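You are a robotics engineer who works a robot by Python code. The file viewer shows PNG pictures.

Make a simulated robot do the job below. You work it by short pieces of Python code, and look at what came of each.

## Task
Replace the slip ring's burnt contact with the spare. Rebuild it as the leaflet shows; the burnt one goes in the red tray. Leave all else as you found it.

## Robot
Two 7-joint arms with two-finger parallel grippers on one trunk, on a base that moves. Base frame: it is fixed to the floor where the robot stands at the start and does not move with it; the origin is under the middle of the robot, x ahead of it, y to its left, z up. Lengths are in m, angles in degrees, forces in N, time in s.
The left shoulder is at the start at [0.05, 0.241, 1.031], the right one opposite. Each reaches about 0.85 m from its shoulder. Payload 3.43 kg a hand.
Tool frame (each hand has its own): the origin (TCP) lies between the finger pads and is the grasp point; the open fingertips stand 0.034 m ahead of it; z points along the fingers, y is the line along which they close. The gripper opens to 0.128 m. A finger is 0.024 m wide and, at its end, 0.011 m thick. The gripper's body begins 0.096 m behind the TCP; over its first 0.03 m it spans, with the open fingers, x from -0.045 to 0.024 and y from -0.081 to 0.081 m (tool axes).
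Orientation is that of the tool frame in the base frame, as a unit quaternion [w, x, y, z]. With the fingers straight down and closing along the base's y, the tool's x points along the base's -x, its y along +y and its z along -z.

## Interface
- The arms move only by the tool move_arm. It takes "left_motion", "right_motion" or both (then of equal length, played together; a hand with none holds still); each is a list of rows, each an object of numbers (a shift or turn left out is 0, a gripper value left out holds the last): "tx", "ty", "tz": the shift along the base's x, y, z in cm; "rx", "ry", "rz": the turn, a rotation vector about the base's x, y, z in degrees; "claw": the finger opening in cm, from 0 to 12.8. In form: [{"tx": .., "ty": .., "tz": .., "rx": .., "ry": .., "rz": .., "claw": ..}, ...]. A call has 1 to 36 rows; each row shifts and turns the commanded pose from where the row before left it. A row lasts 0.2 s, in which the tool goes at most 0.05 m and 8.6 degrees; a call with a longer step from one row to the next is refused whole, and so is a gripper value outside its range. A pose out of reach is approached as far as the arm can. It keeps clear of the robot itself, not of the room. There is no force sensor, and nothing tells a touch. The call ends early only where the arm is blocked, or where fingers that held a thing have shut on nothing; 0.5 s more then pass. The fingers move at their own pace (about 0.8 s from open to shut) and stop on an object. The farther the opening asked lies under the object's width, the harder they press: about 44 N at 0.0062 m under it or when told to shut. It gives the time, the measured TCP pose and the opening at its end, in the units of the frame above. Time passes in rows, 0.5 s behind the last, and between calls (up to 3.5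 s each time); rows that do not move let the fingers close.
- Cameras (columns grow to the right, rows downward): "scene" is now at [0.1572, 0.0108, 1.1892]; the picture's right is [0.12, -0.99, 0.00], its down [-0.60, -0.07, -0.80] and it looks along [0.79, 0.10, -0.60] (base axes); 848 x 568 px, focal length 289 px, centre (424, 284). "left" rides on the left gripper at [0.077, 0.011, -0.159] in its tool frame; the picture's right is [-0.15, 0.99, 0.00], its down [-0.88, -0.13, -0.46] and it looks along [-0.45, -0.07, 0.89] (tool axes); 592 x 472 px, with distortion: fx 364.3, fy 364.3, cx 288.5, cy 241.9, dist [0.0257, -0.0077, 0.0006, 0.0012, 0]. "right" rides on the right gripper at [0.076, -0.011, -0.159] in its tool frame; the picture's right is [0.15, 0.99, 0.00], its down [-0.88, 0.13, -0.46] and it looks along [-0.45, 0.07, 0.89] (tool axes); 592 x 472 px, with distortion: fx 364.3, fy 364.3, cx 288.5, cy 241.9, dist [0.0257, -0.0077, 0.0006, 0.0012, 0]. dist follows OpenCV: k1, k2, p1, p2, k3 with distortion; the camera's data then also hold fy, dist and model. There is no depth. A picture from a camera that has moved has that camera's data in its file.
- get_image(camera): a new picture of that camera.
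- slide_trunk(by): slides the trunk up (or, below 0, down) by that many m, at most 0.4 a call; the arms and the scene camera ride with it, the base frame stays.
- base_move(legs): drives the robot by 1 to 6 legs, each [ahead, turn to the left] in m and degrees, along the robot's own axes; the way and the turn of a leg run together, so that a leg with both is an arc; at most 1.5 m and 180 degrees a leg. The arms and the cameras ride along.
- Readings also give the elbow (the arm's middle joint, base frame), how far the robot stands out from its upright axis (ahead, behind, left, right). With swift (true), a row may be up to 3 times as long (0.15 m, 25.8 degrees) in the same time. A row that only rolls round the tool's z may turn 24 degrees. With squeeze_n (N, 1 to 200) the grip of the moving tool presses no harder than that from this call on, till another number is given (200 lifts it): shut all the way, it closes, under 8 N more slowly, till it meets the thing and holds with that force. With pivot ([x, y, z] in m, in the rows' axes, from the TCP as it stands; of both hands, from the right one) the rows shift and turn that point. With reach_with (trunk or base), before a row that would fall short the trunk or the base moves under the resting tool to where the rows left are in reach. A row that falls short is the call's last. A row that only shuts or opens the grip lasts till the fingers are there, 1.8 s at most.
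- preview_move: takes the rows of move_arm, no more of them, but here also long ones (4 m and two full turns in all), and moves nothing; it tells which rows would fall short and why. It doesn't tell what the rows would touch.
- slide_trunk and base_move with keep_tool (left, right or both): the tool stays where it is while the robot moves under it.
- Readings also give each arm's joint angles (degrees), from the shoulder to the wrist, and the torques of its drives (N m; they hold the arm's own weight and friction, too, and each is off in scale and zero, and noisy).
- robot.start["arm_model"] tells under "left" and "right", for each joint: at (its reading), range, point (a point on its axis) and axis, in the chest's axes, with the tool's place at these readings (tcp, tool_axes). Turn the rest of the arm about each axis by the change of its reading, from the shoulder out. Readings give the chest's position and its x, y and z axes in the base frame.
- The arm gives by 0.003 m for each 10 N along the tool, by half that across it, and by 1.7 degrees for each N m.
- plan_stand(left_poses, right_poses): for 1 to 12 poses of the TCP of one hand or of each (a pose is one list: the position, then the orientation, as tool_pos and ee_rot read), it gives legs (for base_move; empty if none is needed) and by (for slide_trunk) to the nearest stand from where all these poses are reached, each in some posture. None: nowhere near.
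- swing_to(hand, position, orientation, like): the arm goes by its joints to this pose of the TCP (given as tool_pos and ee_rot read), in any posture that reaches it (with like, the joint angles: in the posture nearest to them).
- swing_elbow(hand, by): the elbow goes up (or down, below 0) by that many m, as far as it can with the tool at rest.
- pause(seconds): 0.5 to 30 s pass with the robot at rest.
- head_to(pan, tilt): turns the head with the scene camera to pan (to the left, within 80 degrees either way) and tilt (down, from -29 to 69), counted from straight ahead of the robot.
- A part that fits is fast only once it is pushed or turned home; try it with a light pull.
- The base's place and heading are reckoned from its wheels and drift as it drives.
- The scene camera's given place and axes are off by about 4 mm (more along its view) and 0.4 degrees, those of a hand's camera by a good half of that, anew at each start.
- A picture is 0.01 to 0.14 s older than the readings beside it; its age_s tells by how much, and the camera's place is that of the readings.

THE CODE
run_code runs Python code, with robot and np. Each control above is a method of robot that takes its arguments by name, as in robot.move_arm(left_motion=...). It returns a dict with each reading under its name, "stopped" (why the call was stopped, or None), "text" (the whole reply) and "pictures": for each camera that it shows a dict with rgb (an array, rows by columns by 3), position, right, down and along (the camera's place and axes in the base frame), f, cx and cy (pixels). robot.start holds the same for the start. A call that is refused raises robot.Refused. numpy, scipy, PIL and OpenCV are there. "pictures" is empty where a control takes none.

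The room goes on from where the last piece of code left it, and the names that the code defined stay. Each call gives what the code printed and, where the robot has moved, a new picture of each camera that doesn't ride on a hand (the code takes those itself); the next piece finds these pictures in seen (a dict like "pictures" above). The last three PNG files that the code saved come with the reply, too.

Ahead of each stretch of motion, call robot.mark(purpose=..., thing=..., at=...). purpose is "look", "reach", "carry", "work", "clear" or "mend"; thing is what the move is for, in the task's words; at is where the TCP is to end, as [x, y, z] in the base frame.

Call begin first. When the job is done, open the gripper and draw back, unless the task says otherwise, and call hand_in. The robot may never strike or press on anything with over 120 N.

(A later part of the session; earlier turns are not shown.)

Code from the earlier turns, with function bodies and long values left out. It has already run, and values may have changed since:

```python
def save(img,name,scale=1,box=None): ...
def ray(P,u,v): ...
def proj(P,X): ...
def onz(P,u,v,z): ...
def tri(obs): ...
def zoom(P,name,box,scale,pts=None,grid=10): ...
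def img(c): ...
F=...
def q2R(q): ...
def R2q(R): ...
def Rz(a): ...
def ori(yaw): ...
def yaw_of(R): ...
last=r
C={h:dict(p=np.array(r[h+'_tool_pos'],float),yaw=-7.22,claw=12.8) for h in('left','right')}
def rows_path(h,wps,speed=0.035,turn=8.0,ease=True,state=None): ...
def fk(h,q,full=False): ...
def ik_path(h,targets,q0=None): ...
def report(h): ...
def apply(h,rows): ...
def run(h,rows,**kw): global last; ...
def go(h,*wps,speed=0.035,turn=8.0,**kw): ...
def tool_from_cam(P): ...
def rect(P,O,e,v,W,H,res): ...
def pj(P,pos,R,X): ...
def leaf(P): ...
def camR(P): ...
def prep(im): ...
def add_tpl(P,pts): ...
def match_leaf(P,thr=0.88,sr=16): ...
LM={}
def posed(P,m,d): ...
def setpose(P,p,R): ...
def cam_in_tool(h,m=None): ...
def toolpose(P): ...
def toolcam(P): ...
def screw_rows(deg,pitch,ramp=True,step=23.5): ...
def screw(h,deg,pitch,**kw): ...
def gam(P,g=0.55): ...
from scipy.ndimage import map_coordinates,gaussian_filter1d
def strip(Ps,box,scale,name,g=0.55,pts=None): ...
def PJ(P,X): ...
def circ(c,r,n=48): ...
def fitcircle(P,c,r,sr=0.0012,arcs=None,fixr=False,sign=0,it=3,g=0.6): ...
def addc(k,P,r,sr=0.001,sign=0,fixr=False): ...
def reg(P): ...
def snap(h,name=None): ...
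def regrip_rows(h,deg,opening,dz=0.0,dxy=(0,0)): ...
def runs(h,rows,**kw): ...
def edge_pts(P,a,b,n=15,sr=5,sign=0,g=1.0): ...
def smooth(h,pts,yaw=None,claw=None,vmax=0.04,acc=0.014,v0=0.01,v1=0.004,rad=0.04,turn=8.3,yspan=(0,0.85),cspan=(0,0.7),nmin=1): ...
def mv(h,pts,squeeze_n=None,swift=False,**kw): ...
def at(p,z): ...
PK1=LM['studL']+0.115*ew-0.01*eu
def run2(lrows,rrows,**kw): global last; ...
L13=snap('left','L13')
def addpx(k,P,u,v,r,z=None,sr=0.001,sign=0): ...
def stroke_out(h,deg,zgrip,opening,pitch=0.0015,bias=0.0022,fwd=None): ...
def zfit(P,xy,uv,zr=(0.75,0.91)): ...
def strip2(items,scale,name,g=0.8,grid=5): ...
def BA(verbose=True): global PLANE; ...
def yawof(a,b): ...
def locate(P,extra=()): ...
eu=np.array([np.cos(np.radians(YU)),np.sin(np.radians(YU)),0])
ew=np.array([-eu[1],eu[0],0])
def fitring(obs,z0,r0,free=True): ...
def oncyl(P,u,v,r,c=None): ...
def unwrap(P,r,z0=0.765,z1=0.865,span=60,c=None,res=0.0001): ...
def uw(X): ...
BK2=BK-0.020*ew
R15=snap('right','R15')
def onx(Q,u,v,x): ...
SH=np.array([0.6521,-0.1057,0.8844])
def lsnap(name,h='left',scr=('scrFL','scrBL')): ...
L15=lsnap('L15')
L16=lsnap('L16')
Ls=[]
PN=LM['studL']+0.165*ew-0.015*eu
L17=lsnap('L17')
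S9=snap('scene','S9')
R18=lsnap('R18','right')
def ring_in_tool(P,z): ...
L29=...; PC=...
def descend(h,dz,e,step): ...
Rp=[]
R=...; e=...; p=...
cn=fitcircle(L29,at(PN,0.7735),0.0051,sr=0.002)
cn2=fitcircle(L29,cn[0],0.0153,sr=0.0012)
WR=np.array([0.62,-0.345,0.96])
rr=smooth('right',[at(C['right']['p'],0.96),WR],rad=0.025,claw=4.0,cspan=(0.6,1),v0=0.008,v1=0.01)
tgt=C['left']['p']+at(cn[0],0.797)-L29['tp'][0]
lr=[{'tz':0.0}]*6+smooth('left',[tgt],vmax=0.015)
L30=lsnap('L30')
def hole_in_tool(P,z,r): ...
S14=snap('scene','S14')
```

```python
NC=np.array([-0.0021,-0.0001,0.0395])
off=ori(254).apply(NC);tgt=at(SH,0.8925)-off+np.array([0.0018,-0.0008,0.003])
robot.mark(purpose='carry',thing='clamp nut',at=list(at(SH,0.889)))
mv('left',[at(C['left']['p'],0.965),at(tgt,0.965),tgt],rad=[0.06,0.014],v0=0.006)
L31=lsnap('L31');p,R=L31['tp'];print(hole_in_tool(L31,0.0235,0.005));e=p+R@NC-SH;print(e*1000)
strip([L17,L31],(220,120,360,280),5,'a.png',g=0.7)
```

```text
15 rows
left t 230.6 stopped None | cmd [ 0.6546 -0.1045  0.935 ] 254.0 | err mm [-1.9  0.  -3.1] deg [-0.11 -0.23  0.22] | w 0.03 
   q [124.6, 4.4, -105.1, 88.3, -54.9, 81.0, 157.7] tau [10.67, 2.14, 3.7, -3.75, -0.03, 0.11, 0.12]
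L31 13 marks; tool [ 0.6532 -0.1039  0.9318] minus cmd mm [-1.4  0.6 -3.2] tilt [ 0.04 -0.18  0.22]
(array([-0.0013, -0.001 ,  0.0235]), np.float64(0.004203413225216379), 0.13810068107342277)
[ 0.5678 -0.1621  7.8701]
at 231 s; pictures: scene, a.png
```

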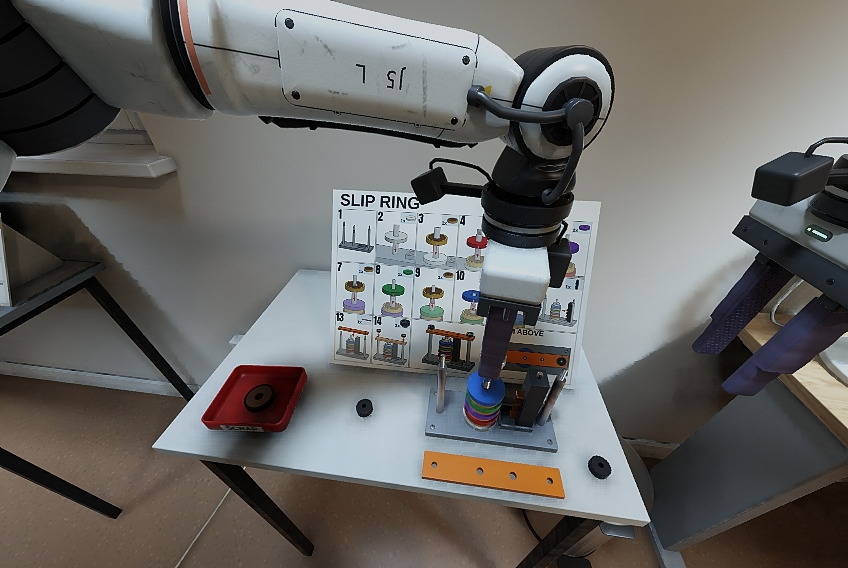

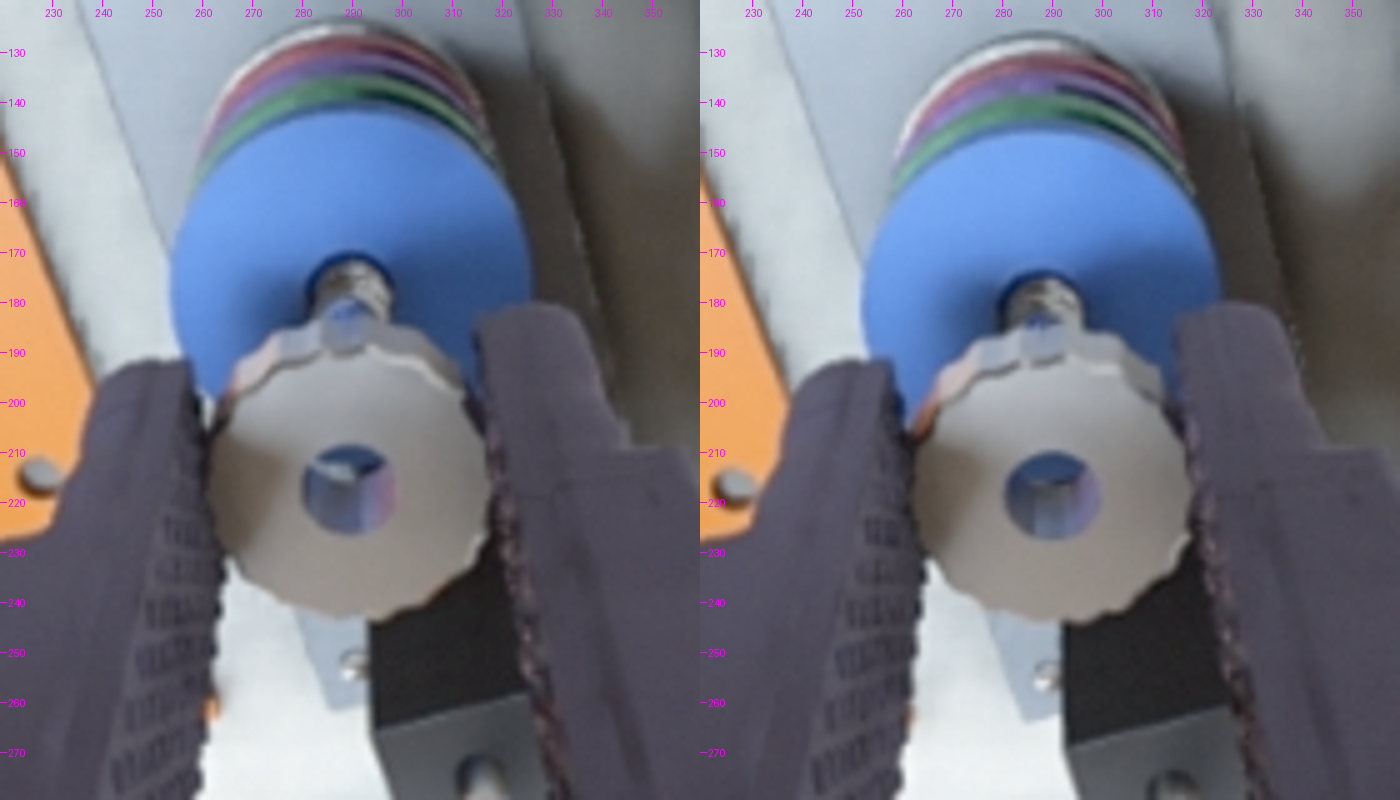

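```python
descend('left',0.029,e*0,0.006)
L32=lsnap('L32');p,R=L32['tp'];e=p+R@NC-SH;print(e*1000)
if p[2]-C['left']['p'][2]<-0.001:
    descend('left',0.0155,e*0.7,0.003)
    L33=lsnap('L33');p,R=L33['tp'];e=p+R@NC-SH;print(e*1000,'nut bottom',p[2]-0.0395)
    strip([L32,L33],(220,140,360,280),5,'a.png',g=0.7)
```

```text
left t 231.9 stopped None | cmd [ 0.6546 -0.1045  0.906 ] 254.0 | err mm [-2.8  1.2 -0.7] deg [-0.02 -0.16  0.22] | w 0.03 
   q [122.6, 4.2, -107.0, 90.5, -56.9, 77.7, 159.1] tau [10.97, 2.61, 3.62, -3.73, -0.02, 0.04, 0.09]
L32 11 marks; tool [ 0.6522 -0.1037  0.9041] minus cmd mm [-2.3  0.8 -1.9] tilt [ 0.02 -0.3   0.22]
[ -0.3366   0.0026 -19.7765]
left t 233.5 stopped None | cmd [ 0.6548 -0.1045  0.8905] 254.0 | err mm [-2.3  0.4 -0.9] deg [-0.11 -0.23  0.22] | w 0.03 
   q [121.4, 4.1, -108.0, 91.4, -58.1, 76.0, 159.6] tau [9.31, 1.93, 2.8, -2.35, -0.04, -0.22, 0.09]
L33 11 marks; tool [ 0.6526 -0.1033  0.8897] minus cmd mm [-2.2  1.2 -0.8] tilt [-0.02 -0.36  0.19]
[  0.0422   0.3488 -34.2272] nut bottom 0.8501754711768493
at 234 s; pictures: scene, a.png
```

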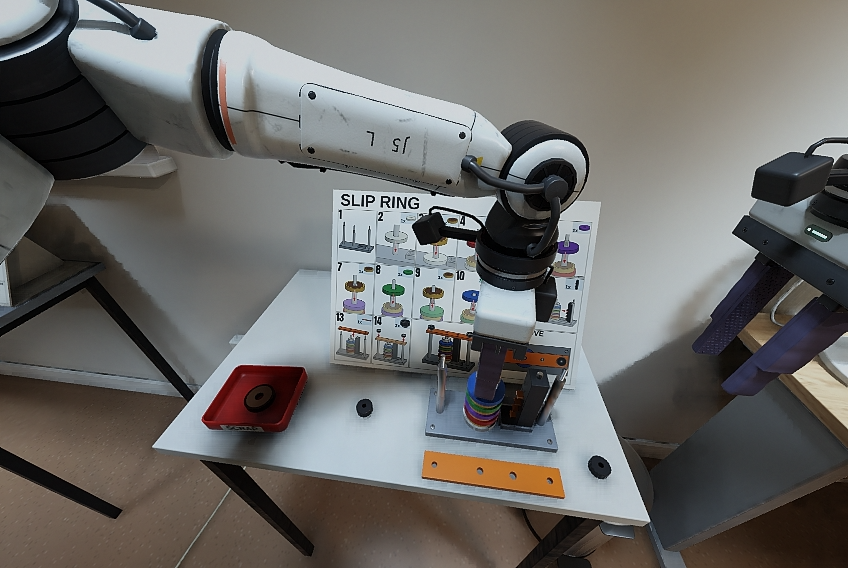

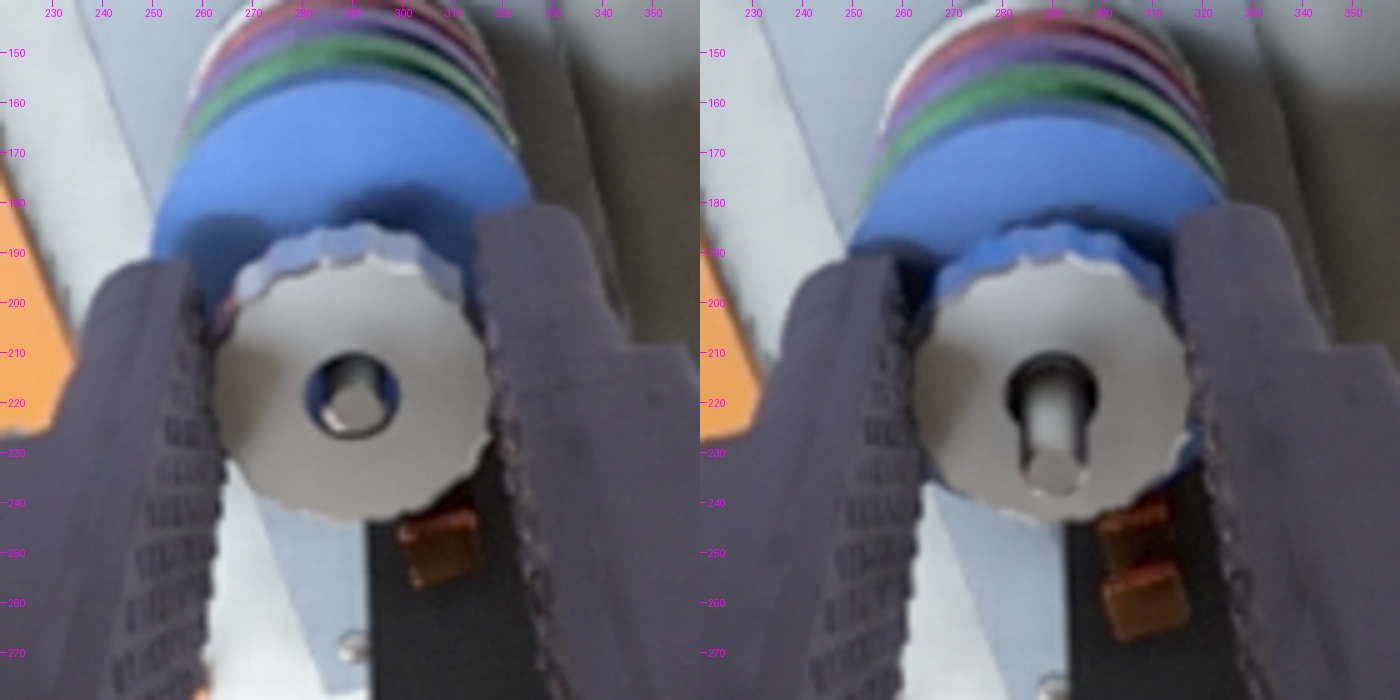

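```python
def about(h,rows,offset):
    y=C[h]['yaw'];o=np.array([offset[0],offset[1],0]);out=[]
    for w in rows:
        w=dict(w);y1=y+w.get('rz',0);d=(ori(y).apply(o)-ori(y1).apply(o))*100
        w['tx']=w.get('tx',0)+d[0];w['ty']=w.get('ty',0)+d[1];out.append(w);y=y1
    return out
robot.mark(purpose='work',thing='clamp nut',at=list(at(SH,0.883)))
runs('left',about('left',screw_rows(-328,0.0015),NC))
L34=lsnap('L34');p,R=L34['tp'];e=p+R@NC-SH;print(e*1000,'nut bottom',p[2]-0.0395)
strip([L33,L34,L15],(230,150,350,270),4.5,'a.png',g=0.7)
```

```text
left t 236.9 stopped None | cmd [ 0.6537 -0.1045  0.8891] -74.0 | err mm [-1.5  0.1  0.2] deg [ 0.07  0.09 -0.06] | w 0.03 
   q [98.5, 6.1, -82.3, 91.3, -81.3, 98.4, -160.4] tau [9.91, -0.41, 3.61, -1.66, -0.38, -0.11, 0.02]
L34 8 marks; tool [ 0.6517 -0.1034  0.8884] minus cmd mm [-1.9  1.1 -0.7] tilt [ 0.23 -0.02  0.03]
[  0.1163   0.4478 -35.5078] nut bottom 0.8488997912432996
at 237 s; pictures: scene, a.png
```

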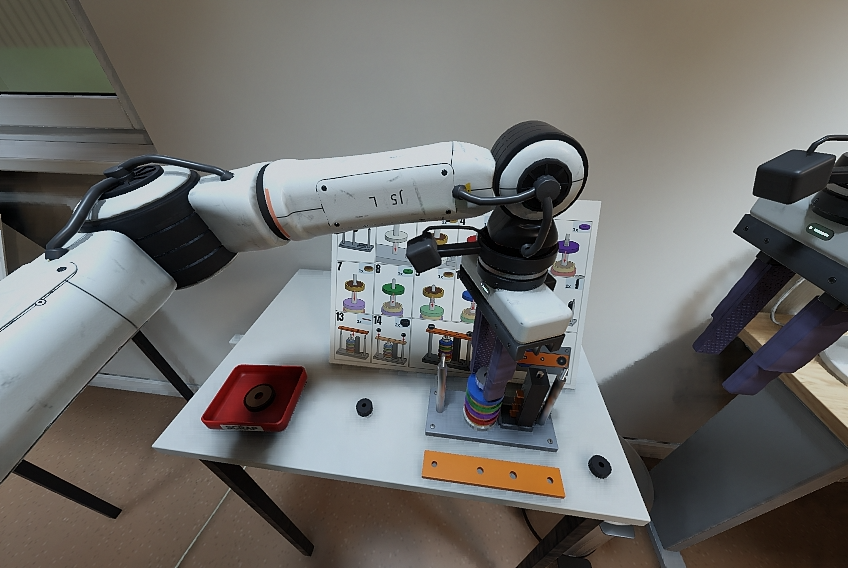

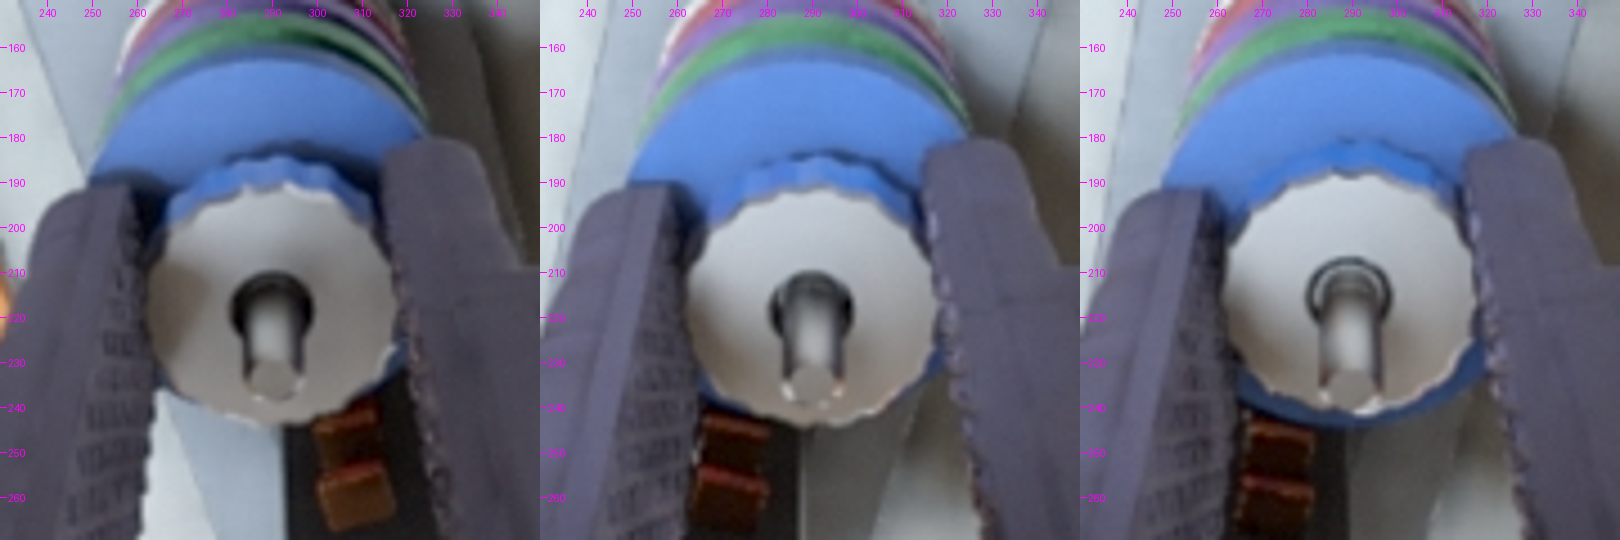

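```python
def stroke_in(h,deg,zgrip,opening,dxy=(0,0),fwd=None,pitch=0.0015,bias=0.0004):
    dz=zgrip-C[h]['p'][2];fwd=deg if fwd is None else fwd
    rows=regrip_rows(h,deg,opening,dz=dz,dxy=dxy)+(screw_rows(-fwd,pitch+bias*360/fwd) if fwd else [])
    if len(rows)>36: rows=[w for w in rows if w]
    return runs(h,rows)
def nut_top(P,c,z0,r=0.0051):
    """height of the nut's top, from its hole lying on the known axis"""
    z=z0
    for i in range(3):
        cc,rr,e=fitcircle(P,at(c,z),r,sr=0.0012);o=P['position'];d=cc-o
        t=((np.array(c)-o)[:2]@d[:2])/(d[:2]@d[:2]);z=(o+t*d)[2]
    return round(z,4),round(rr,4)
print('seated',nut_top(L15,SH,0.8595),nut_top(L16,SH,0.861),[nut_top(P_,SH,0.863) for P_ in Ls[:3]],'now',nut_top(L33,SH,0.866),nut_top(L34,SH,0.865))
tot=328;Lt=[]
for i in range(3):
    stroke_in('left',328,0.8905-(tot-328)/360*0.0015,3.9,dxy=(0.0003,-0.002) if i==0 else (0,0));tot+=328
    P_=lsnap('Lt%d'%tot);Lt.append(P_);print(tot,nut_top(P_,SH,0.866-tot/360*0.0015))
    if last['stopped'] or abs(last['left_joint torques'][6])>0.3:break
strip([Lt[0],Lt[-1],L15],(230,150,350,270),4.5,'a.png',g=0.7)
```

```text
seated (np.float64(0.8587), np.float64(0.0052)) (np.float64(0.8606), np.float64(0.0051)) [(np.float64(0.8617), np.float64(0.0051)), (np.float64(0.8632), np.float64(0.0051)), (np.float64(0.8645), np.float64(0.005))] now (np.float64(0.8648), np.float64(0.005)) (np.float64(0.8636), np.float64(0.0051))
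left t 244.7 stopped None | cmd [ 0.654  -0.1065  0.8887] -74.0 | err mm [-2.9  0.4 -3.1] deg [0.07 0.09 0.01] | w 0.0302 
   q [97.0, 5.7, -81.4, 91.2, -82.7, 99.2, -160.2] tau [11.46, -0.11, 5.12, -1.26, -0.07, 0.12, 0.01]
Lt656 8 marks; tool [ 0.6521 -0.1049  0.8861] minus cmd mm [-1.9  1.5 -2.6] tilt [0.23 0.02 0.07]
656 (np.float64(0.8629), np.float64(0.0051))
left t 252.7 stopped None | cmd [ 0.654  -0.1065  0.8874] -74.0 | err mm [-1.7  1.3 -2.2] deg [ 0.    0.   -0.31] | w 0.0302 
   q [97.7, 5.7, -81.9, 91.0, -82.1, 98.6, -160.5] tau [11.23, 0.06, 4.89, -1.63, 0.11, 0.28, 0.03]
Lt984 8 marks; tool [ 0.6521 -0.1055  0.8852] minus cmd mm [-1.9  1.  -2.1] tilt [ 0.06 -0.1  -0.07]
984 (np.float64(0.86), np.float64(0.0052))
left t 260.8 stopped None | cmd [ 0.654  -0.1065  0.886 ] -74.0 | err mm [-2.2  1.5 -2.9] deg [-0.14 -0.18  0.1 ] | w 0.0303 
   q [96.4, 5.7, -81.2, 91.5, -83.5, 99.1, -160.1] tau [11.02, -0.38, 4.87, -0.07, 0.54, 0.29, 0.04]
Lt1312 8 marks; tool [ 0.6523 -0.1058  0.8834] minus cmd mm [-1.6  0.6 -2.6] tilt [ 0.   -0.16  0.  ]
1312 (np.float64(0.8594), np.float64(0.0052))
at 261 s; pictures: scene, a.png
```

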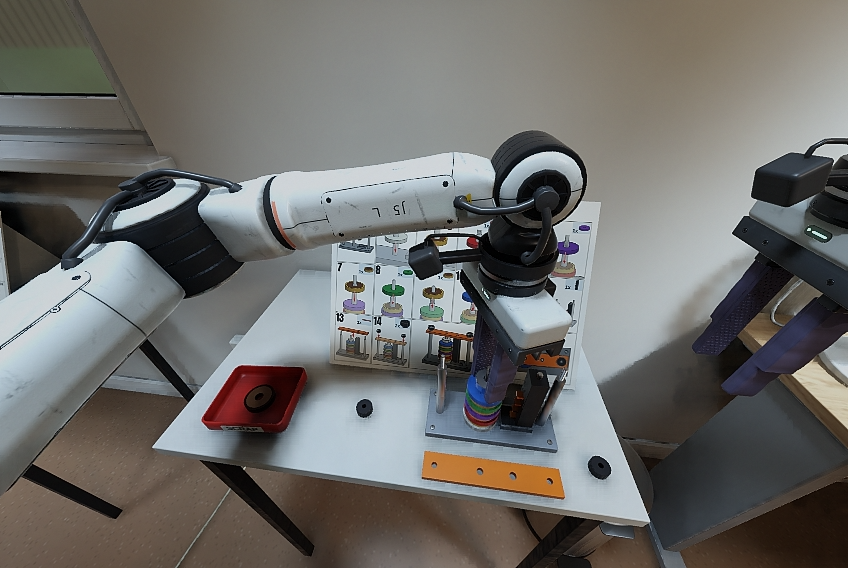

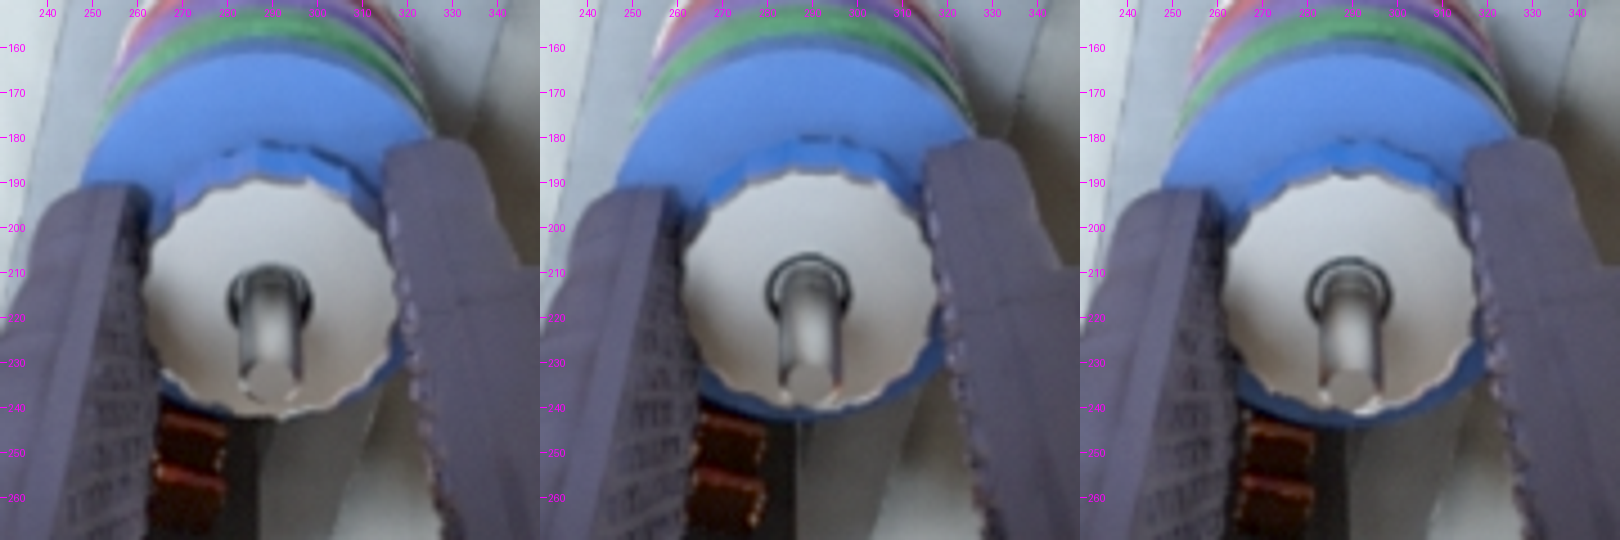

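```python
stroke_in('left',328,0.8858,3.9,fwd=90,bias=0);tot+=90
def quiet(h,rows,**kw):
    global last
    last=robot.move_arm(**{h+'_motion':rows},**kw);apply(h,rows);return last
def tighten(h,tot,maxdeg,step=12,lim=0.35):
    sg=1 if h=='left' else -1;t0={'left':0.05,'right':-0.09}[h];d=0
    while d+step<=maxdeg:
        quiet(h,[dict(rz=-float(step),tz=-step/360*0.15)]);d+=step
        ye=np.degrees((q2R(last[h+'_ee_rot'])*ori(C[h]['yaw']).inv()).as_rotvec())[2];tq=-sg*(last[h+'_joint torques'][6]-t0)
        print(tot+d,'yaw lag',round(ye,2),'torque',round(tq,2),'w',last[h+'_gripper_width'],last['stopped'])
        if tq>lim or last['stopped']:break
    return tot+d
tot=tighten('left',tot,84)
L35=lsnap('L35');print(nut_top(L35,SH,0.859));strip([Lt[-1],L35,L15],(230,150,350,270),4.5,'a.png',g=0.7)
```

```text
left t 266.7 stopped None | cmd [ 0.654  -0.1065  0.8854] 164.0 | err mm [-2.2  1.8 -2.1] deg [-0.11  0.02 -0.21] | w 0.0305 
   q [109.1, 6.2, -95.2, 91.4, -71.0, 86.6, 74.7] tau [11.0, 1.57, 4.41, -2.42, -0.03, 0.19, 0.06]
1414 yaw lag -0.02 torque 0.04 w 0.0305 None
1426 yaw lag 0.12 torque 0.01 w 0.0305 None
1438 yaw lag -0.1 torque 0.05 w 0.0305 None
1450 yaw lag 0.15 torque 0.05 w 0.0305 None
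1462 yaw lag 0.06 torque 0.01 w 0.0305 None
1474 yaw lag 0.11 torque 0.05 w 0.0305 None
1486 yaw lag -0.14 torque 0.03 w 0.0305 None
L35 6 marks; tool [ 0.6517 -0.1054  0.8837] minus cmd mm [-2.2  1.1 -1.3] tilt [-0.12  0.14 -0.14]
(np.float64(0.8601), np.float64(0.0052))
at 271 s; pictures: scene, a.png
```

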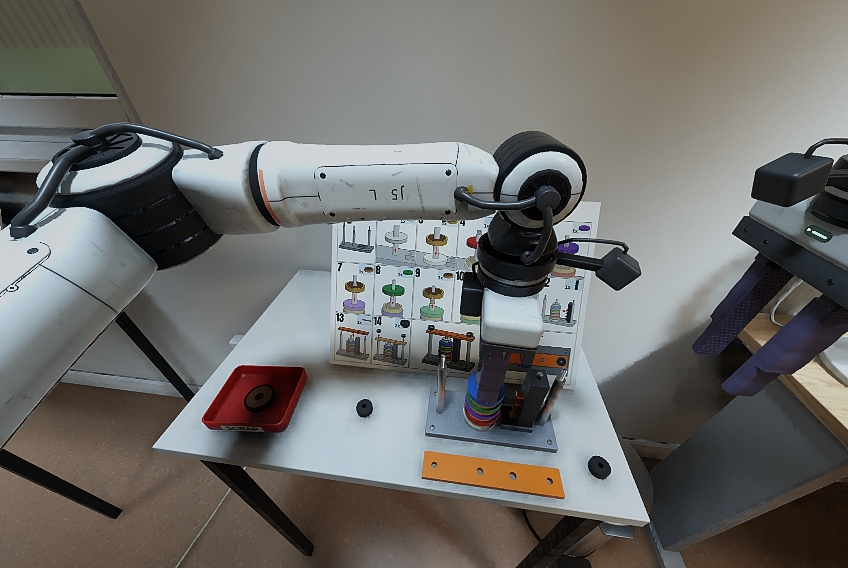

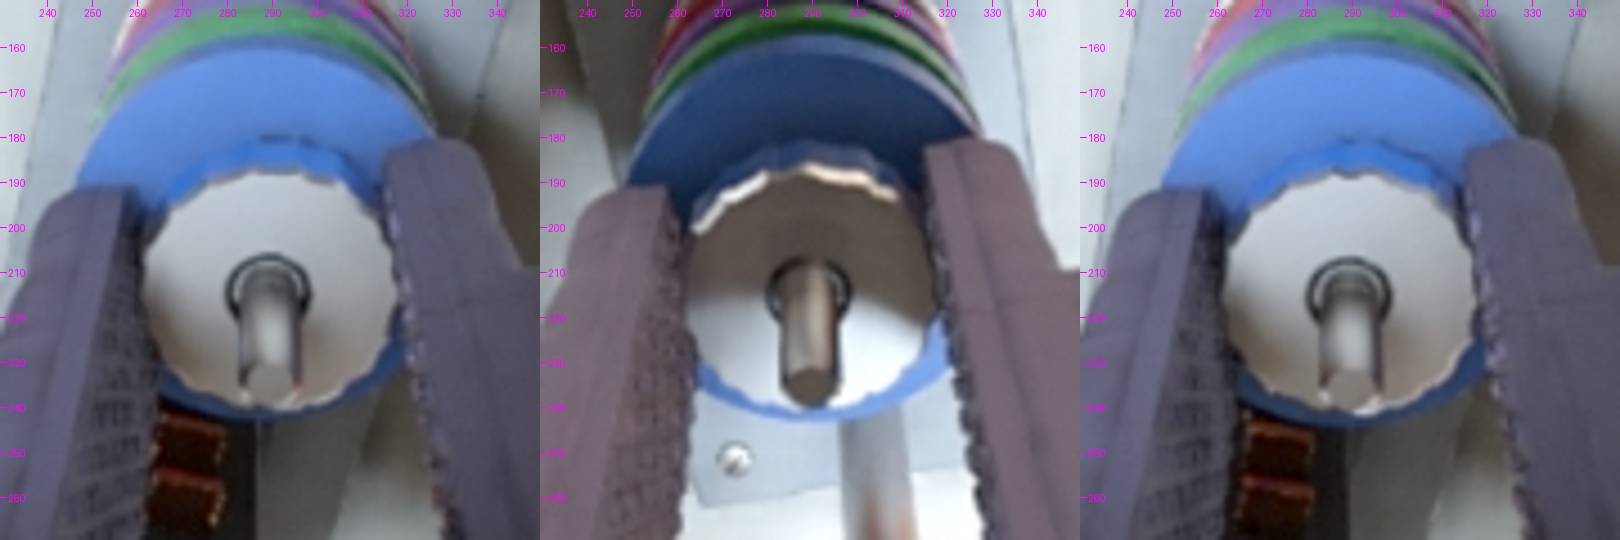

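```python
tot=tighten('left',tot,150,step=15,lim=0.3)
L36=lsnap('L36');print(nut_top(L36,SH,0.859));strip([L35,L36,L15],(230,150,350,270),4.5,'a.png',g=0.7)
```

```text
1501 yaw lag -0.16 torque 0.01 w 0.0305 None
1516 yaw lag -0.05 torque 0.05 w 0.0305 None
1531 yaw lag 0.64 torque 0.37 w 0.0306 None
L36 9 marks; tool [ 0.6528 -0.1042  0.8839] minus cmd mm [-1.2  2.3 -1. ] tilt [-0.23  0.19  0.76]
(np.float64(0.8603), np.float64(0.0052))
at 272 s; pictures: scene, a.png
```

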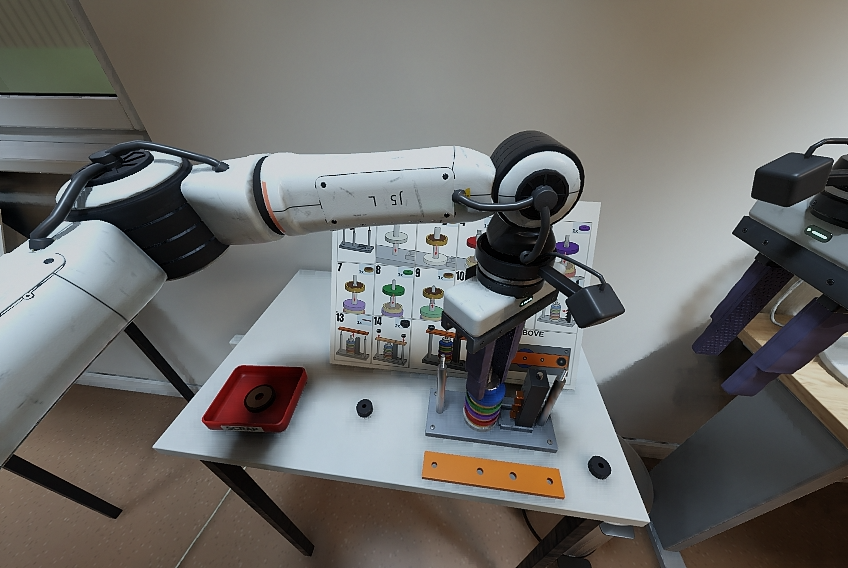

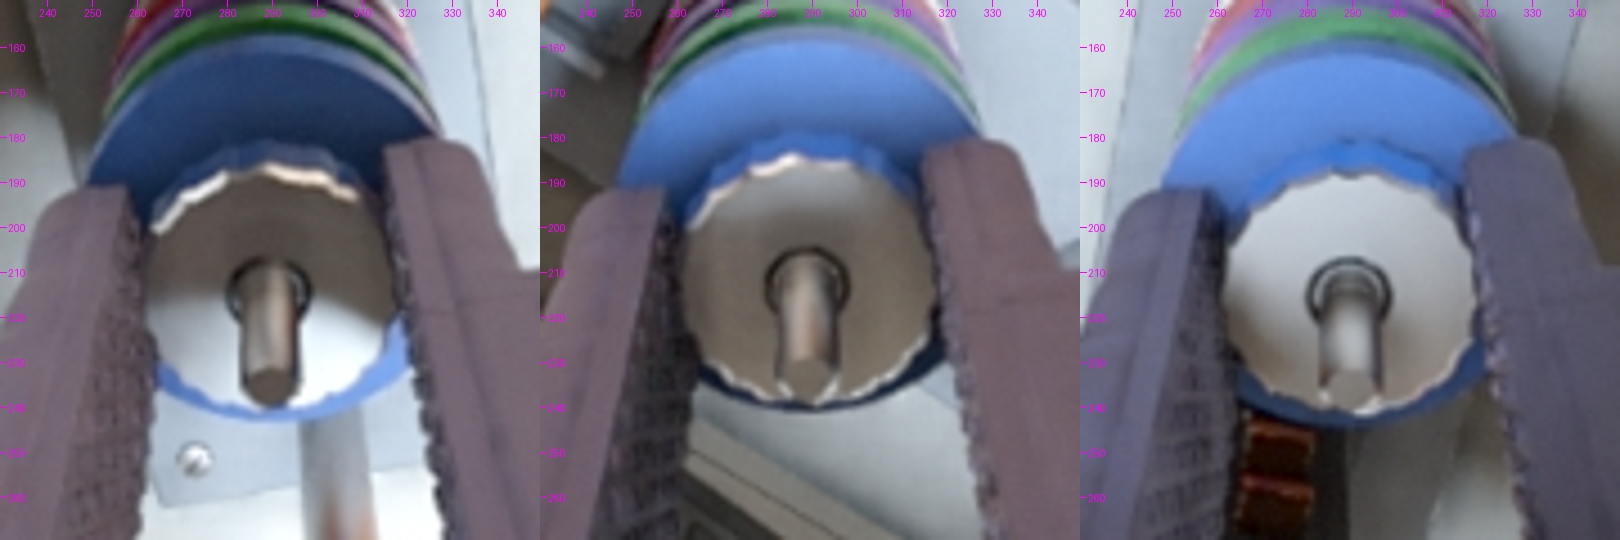

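```python
def topview(P,c,half=0.02,res=0.0001):
    n=int(2*half/res);return rect(gam(P,0.6),np.array(c)+half*eu+half*ew,-ew,-eu,n,n,res)
def knurl(P,c,r,N=range(10,26)):
    a=np.radians(np.arange(0,360,1.));rr=np.linspace(r-0.0012,r+0.0006,10)
    uv=PJ(P,np.array(c)+np.stack([np.cos(a),np.sin(a),0*a],1)[:,None,:]*rr[None,:,None])
    g=map_coordinates(np.log(P['rgb'].astype(float).mean(2)+10),[uv[...,1],uv[...,0]],order=1).mean(1)
    return [(n,round(abs((g*np.exp(-1j*n*a)).mean()),3),round(np.degrees(-np.angle((g*np.exp(-1j*n*a)).mean()))/n,1)) for n in N]
run('left',[dict(claw=0.0),dict(rz=-6.0),dict(rz=-6.0)],squeeze_n=200)
L37=lsnap('L37')
save(np.hstack([topview(P_,at(SH,0.8595)) for P_ in(L15,L36,L37)]),'a.png',1.4)
```

```text
left t 273.7 stopped None | cmd [ 0.654  -0.1065  0.8849] 23.0 | err mm [-2.4  0.5 -2.6] deg [-0.31 -0.18 -0.04] | w 0.0302 
   q [100.1, 6.4, -85.5, 91.7, -79.8, 95.0, -63.7] tau [10.07, 1.14, 3.59, -0.77, 0.29, 0.69, -0.02]
L37 8 marks; tool [ 0.6521 -0.1052  0.8828] minus cmd mm [-1.8  1.3 -2. ] tilt [-0.3   0.04 -0.  ]
at 274 s; pictures: scene, a.png
```

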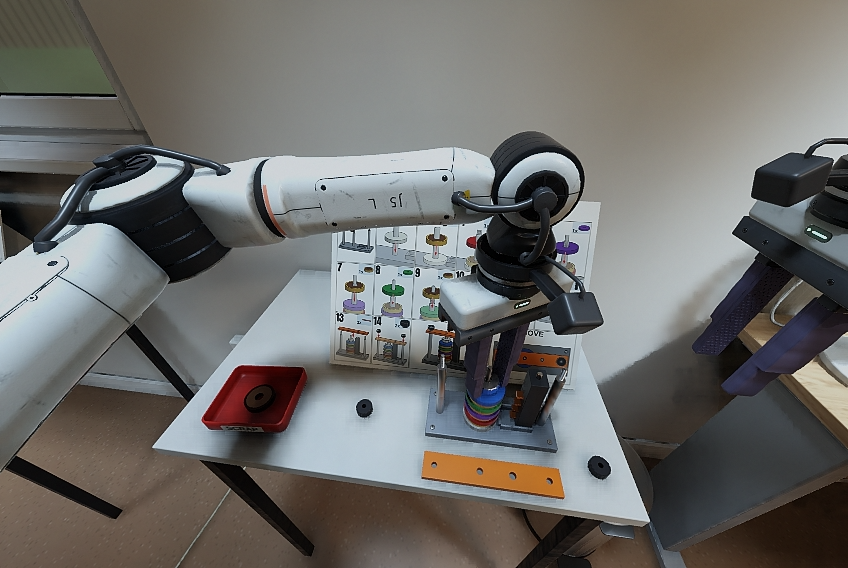

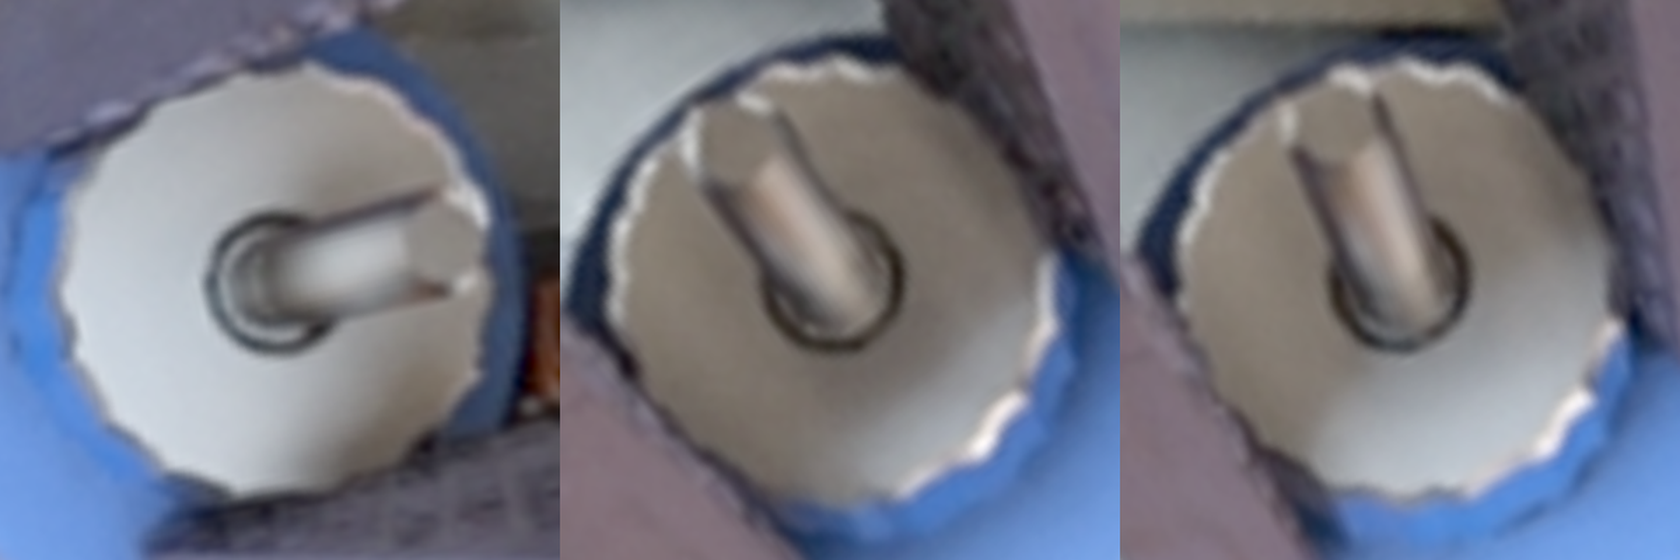

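```python
run('left',[dict(tz=0.35)])
L38=lsnap('L38');rise=L38['tp'][0][2]-L37['tp'][0][2];print('rise mm',rise*1000)
ck=fitcircle(L29,at(PK1,0.7735),0.0031,sr=0.002);print(ck,fitcircle(L29,ck[0],0.012,sr=0.001),fitcircle(L13,ck[0],0.0031,sr=0.0015),fitcircle(L30,ck[0],0.0031,sr=0.0015))
print('pin now',fitcircle(R15,at(BK2,0.883),0.0026,sr=0.002,sign=-1))
if rise<0.0015:
    robot.mark(purpose='clear',thing='clamp nut',at=list(at(PK1,0.95)))
    run('left',[dict(claw=4.0),dict(tz=1.0),dict(tz=2.0),dict(tz=2.5),dict(tz=2.0)])
    L39=lsnap('L39');save(L39['rgb'],'l.png',1.5)
```

```text
left t 274.2 stopped None | cmd [ 0.654  -0.1065  0.8884] 23.0 | err mm [-2.3  0.5 -6.1] deg [-0.34 -0.07 -0.16] | w 0.0301 
   q [100.2, 6.5, -85.4, 91.8, -79.7, 95.0, -63.8] tau [13.69, 0.95, 5.74, -1.76, 0.47, 1.24, -0.01]
L38 8 marks; tool [ 0.6521 -0.1052  0.8829] minus cmd mm [-1.8  1.3 -5.5] tilt [-0.31  0.1  -0.1 ]
rise mm 0.0704487016908173
(array([0.6647, 0.0701, 0.7735]), np.float64(0.0029036542225031768), 0.05902189891675156) (array([0.6646, 0.0703, 0.7735]), np.float64(0.011804865600726728), 0.0990299304542844) (array([0.6649, 0.0699, 0.7735]), np.float64(0.002814177318307317), 0.09975035891509638) (array([0.6644, 0.0698, 0.7735]), np.float64(0.0029511636372489465), 0.04172649172751166)
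pin now (array([ 0.6435, -0.1664,  0.883 ]), np.float64(0.002797607200571161), 0.07979518817249878)
left t 276.1 stopped None | cmd [ 0.654  -0.1065  0.9634] 23.0 | err mm [-2.6 -0.5 -0.6] deg [ 0.22  0.05 -0.16] | w 0.0406 
   q [109.4, 4.5, -82.0, 84.7, -71.3, 101.0, -66.7] tau [11.41, 0.99, 4.46, -2.47, -0.04, 0.18, 0.09]
L39 9 marks; tool [ 0.6519 -0.1063  0.9625] minus cmd mm [-2.1  0.2 -0.9] tilt [ 0.26  0.21 -0.25]
at 276 s; pictures: scene, l.png
```

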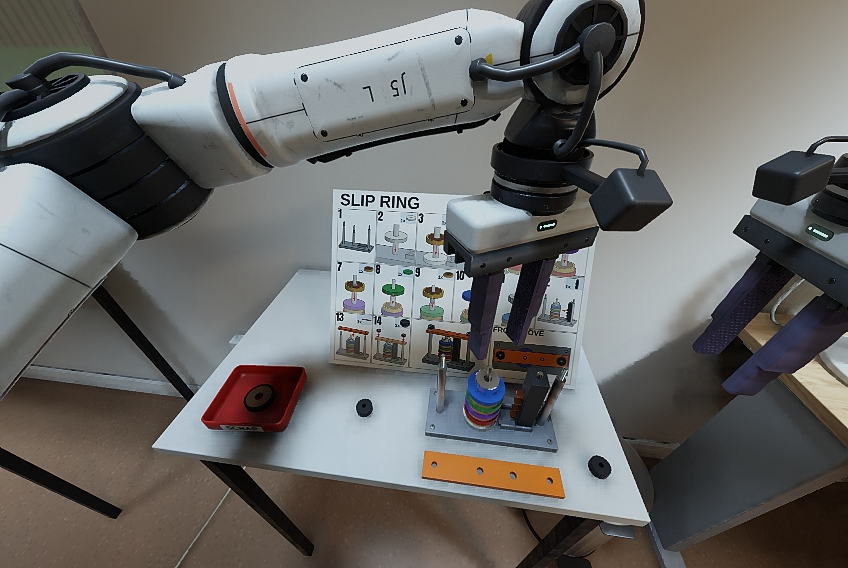

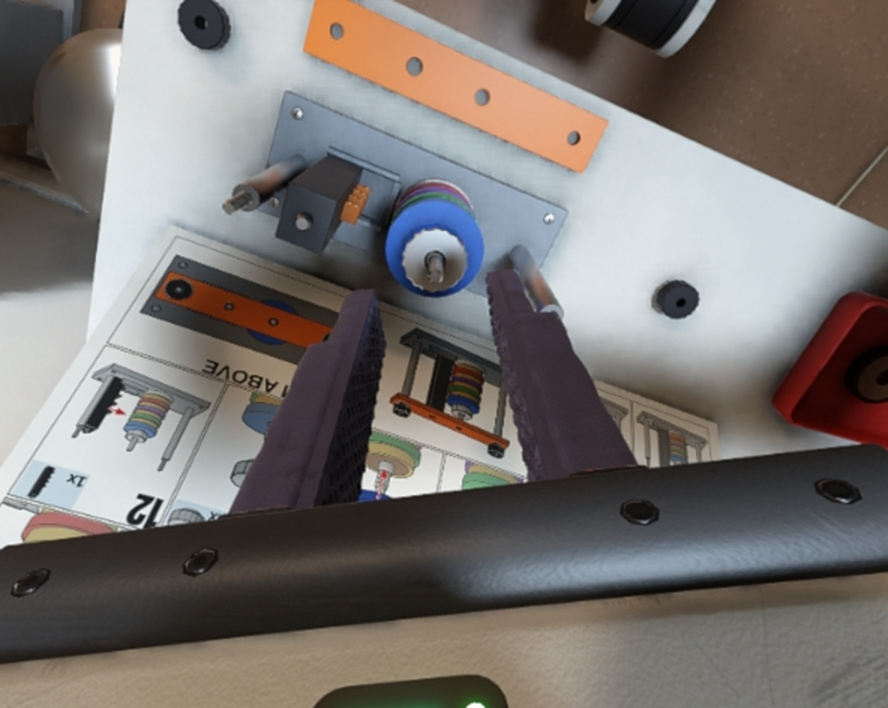

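```python
robot.mark(purpose='reach',thing='brush block',at=[0.6435,-0.1664,0.867])
lr=smooth('left',[[0.669,0.10,0.955]],yaw=254,turn=22,yspan=(0,1),v1=0.01)
rr=[{'tz':0.0}]*6+smooth('right',[[0.644,-0.1672,0.96],[0.644,-0.1672,0.94]],rad=0.012,vmax=0.03)
run2(lr,rr,swift=True)
R23=lsnap('R23','right');p,R=R23['tp'];pin=fitcircle(R23,[0.6435,-0.1664,0.883],0.0026,sr=0.0015,sign=-1);print(pin)
mv('right',[C['right']['p']+at(pin[0],0.867)-p],claw=3.4,vmax=0.025)
R24=lsnap('R24','right');p,R=R24['tp'];print('pin in tool',R.T@(pin[0]-p))
strip([R23,R24],(200,70,390,320),4,'a.png',g=0.75)
```

```text
left t 279.6 stopped None | cmd [0.669 0.1   0.955] 254.0 | err mm [-3.4  0.8 -1.9] deg [-0.  -0.  -0.1] | w 0.0406 
   q [136.0, 39.3, -115.1, 111.5, -55.7, 84.5, 143.8] tau [9.32, -1.55, 3.6, -4.0, -0.02, 0.16, 0.05]
right t 279.6 stopped None | cmd [ 0.644  -0.1672  0.94  ] -97.6 | err mm [-1.   0.7  0. ] deg [-0.17 -0.15  0.18] | w 0.04 
   q [122.8, 30.9, -101.7, 106.5, -61.8, 88.1, -17.6] tau [10.45, 0.15, 5.17, -1.87, -0.06, 0.0, -0.13]
code18:20: RuntimeWarning: invalid value encountered in divide
  j=gm.argmax(1);w=gm.max(1)*((j>1)&(j<39));w=np.minimum(w/np.percentile(w,60),1)
Traceback (most recent call last):
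  File "code77", line 5, in <module>
    R23=lsnap('R23','right');p,R=R23['tp'];pin=fitcircle(R23,[0.6435,-0.1664,0.883],0.0026,sr=0.0015,sign=-1);print(pin)
  File "code47", line 7, in lsnap
    c,rr,e=fitcircle(P,LM[k],0.0032,0.0014)
           ~~~~~~~~~^^^^^^^^^^^^^^^^^^^^^^^
  File "code18", line 23, in fitcircle
    s=least_squares(f,[c[0],c[1]]+([] if fixr else [r]),loss='cauchy',f_scale=0.15,x_scale=0.001)
ValueError: Residuals are not finite in the initial point.
at 280 s; pictures: scene
```

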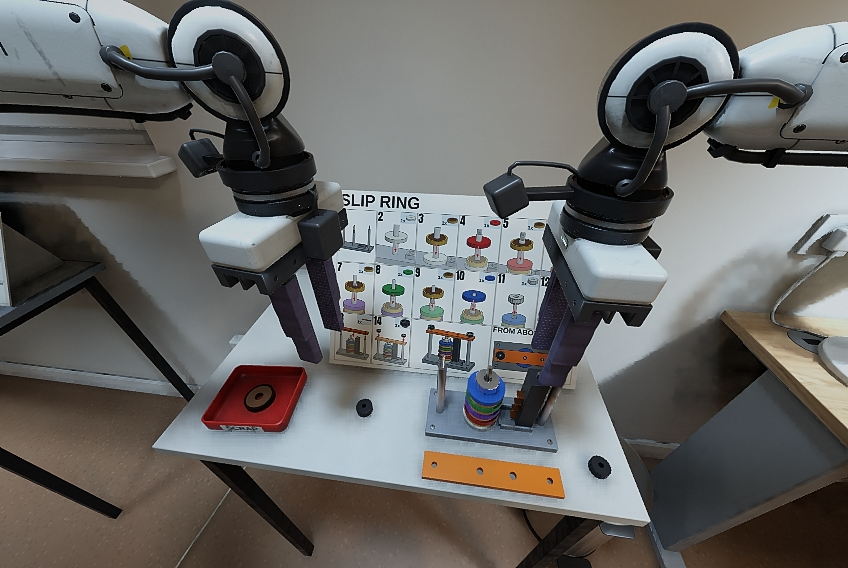

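```python
def lsnap(name,h='left',scr=('scrFL','scrBL')):
    P=snap(h,name)
    for k in scr:
        u,v=PJ(P,LM[k])
        if not(10<u<580 and 10<v<290):continue
        try:c,rr,e=fitcircle(P,LM[k],0.0032,0.0014)
        except ValueError:continue
        if 0.0027<rr<0.0037 and e<0.13 and np.linalg.norm(c-LM[k])<0.002:F[k].append((P,*PJ(P,c)))
    p,R=locate(P);P['tp']=(p,R);return P
R23=lsnap('R23','right');p,R=R23['tp'];pin=fitcircle(R23,[0.6435,-0.1664,0.883],0.0026,sr=0.0015,sign=-1);print(pin)
assert np.linalg.norm(pin[0][:2]-[0.6435,-0.1664])<0.002
mv('right',[C['right']['p']+at(pin[0],0.867)-p],claw=3.4,vmax=0.025)
R24=lsnap('R24','right');p,R=R24['tp'];print('pin in tool',R.T@(pin[0]-p))
strip([R23,R24],(200,70,390,320),4,'a.png',g=0.75)
```

```text
R23 10 marks; tool [ 0.6421 -0.1663  0.9404] minus cmd mm [-1.9  0.9  0.4] tilt [-0.01 -0.03  0.14]
(array([ 0.6435, -0.1665,  0.883 ]), np.float64(0.0027644015782890947), 0.07426289049075005)
6 rows
right t 281.2 stopped None | cmd [ 0.6453 -0.1673  0.8666] -97.6 | err mm [-1.8  1.7 -0.8] deg [-0.17 -0.15  0.18] | w 0.0344 
   q [116.8, 30.8, -107.4, 111.2, -69.6, 79.5, -14.8] tau [11.23, -0.81, 5.19, -0.91, 0.03, 0.02, -0.11]
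R24 8 marks; tool [ 0.6432 -0.1652  0.8658] minus cmd mm [-2.2  2.1 -0.8] tilt [-0.01 -0.11  0.16]
pin in tool [-0.0012  0.0005 -0.0172]
at 281 s; pictures: scene, a.png
```

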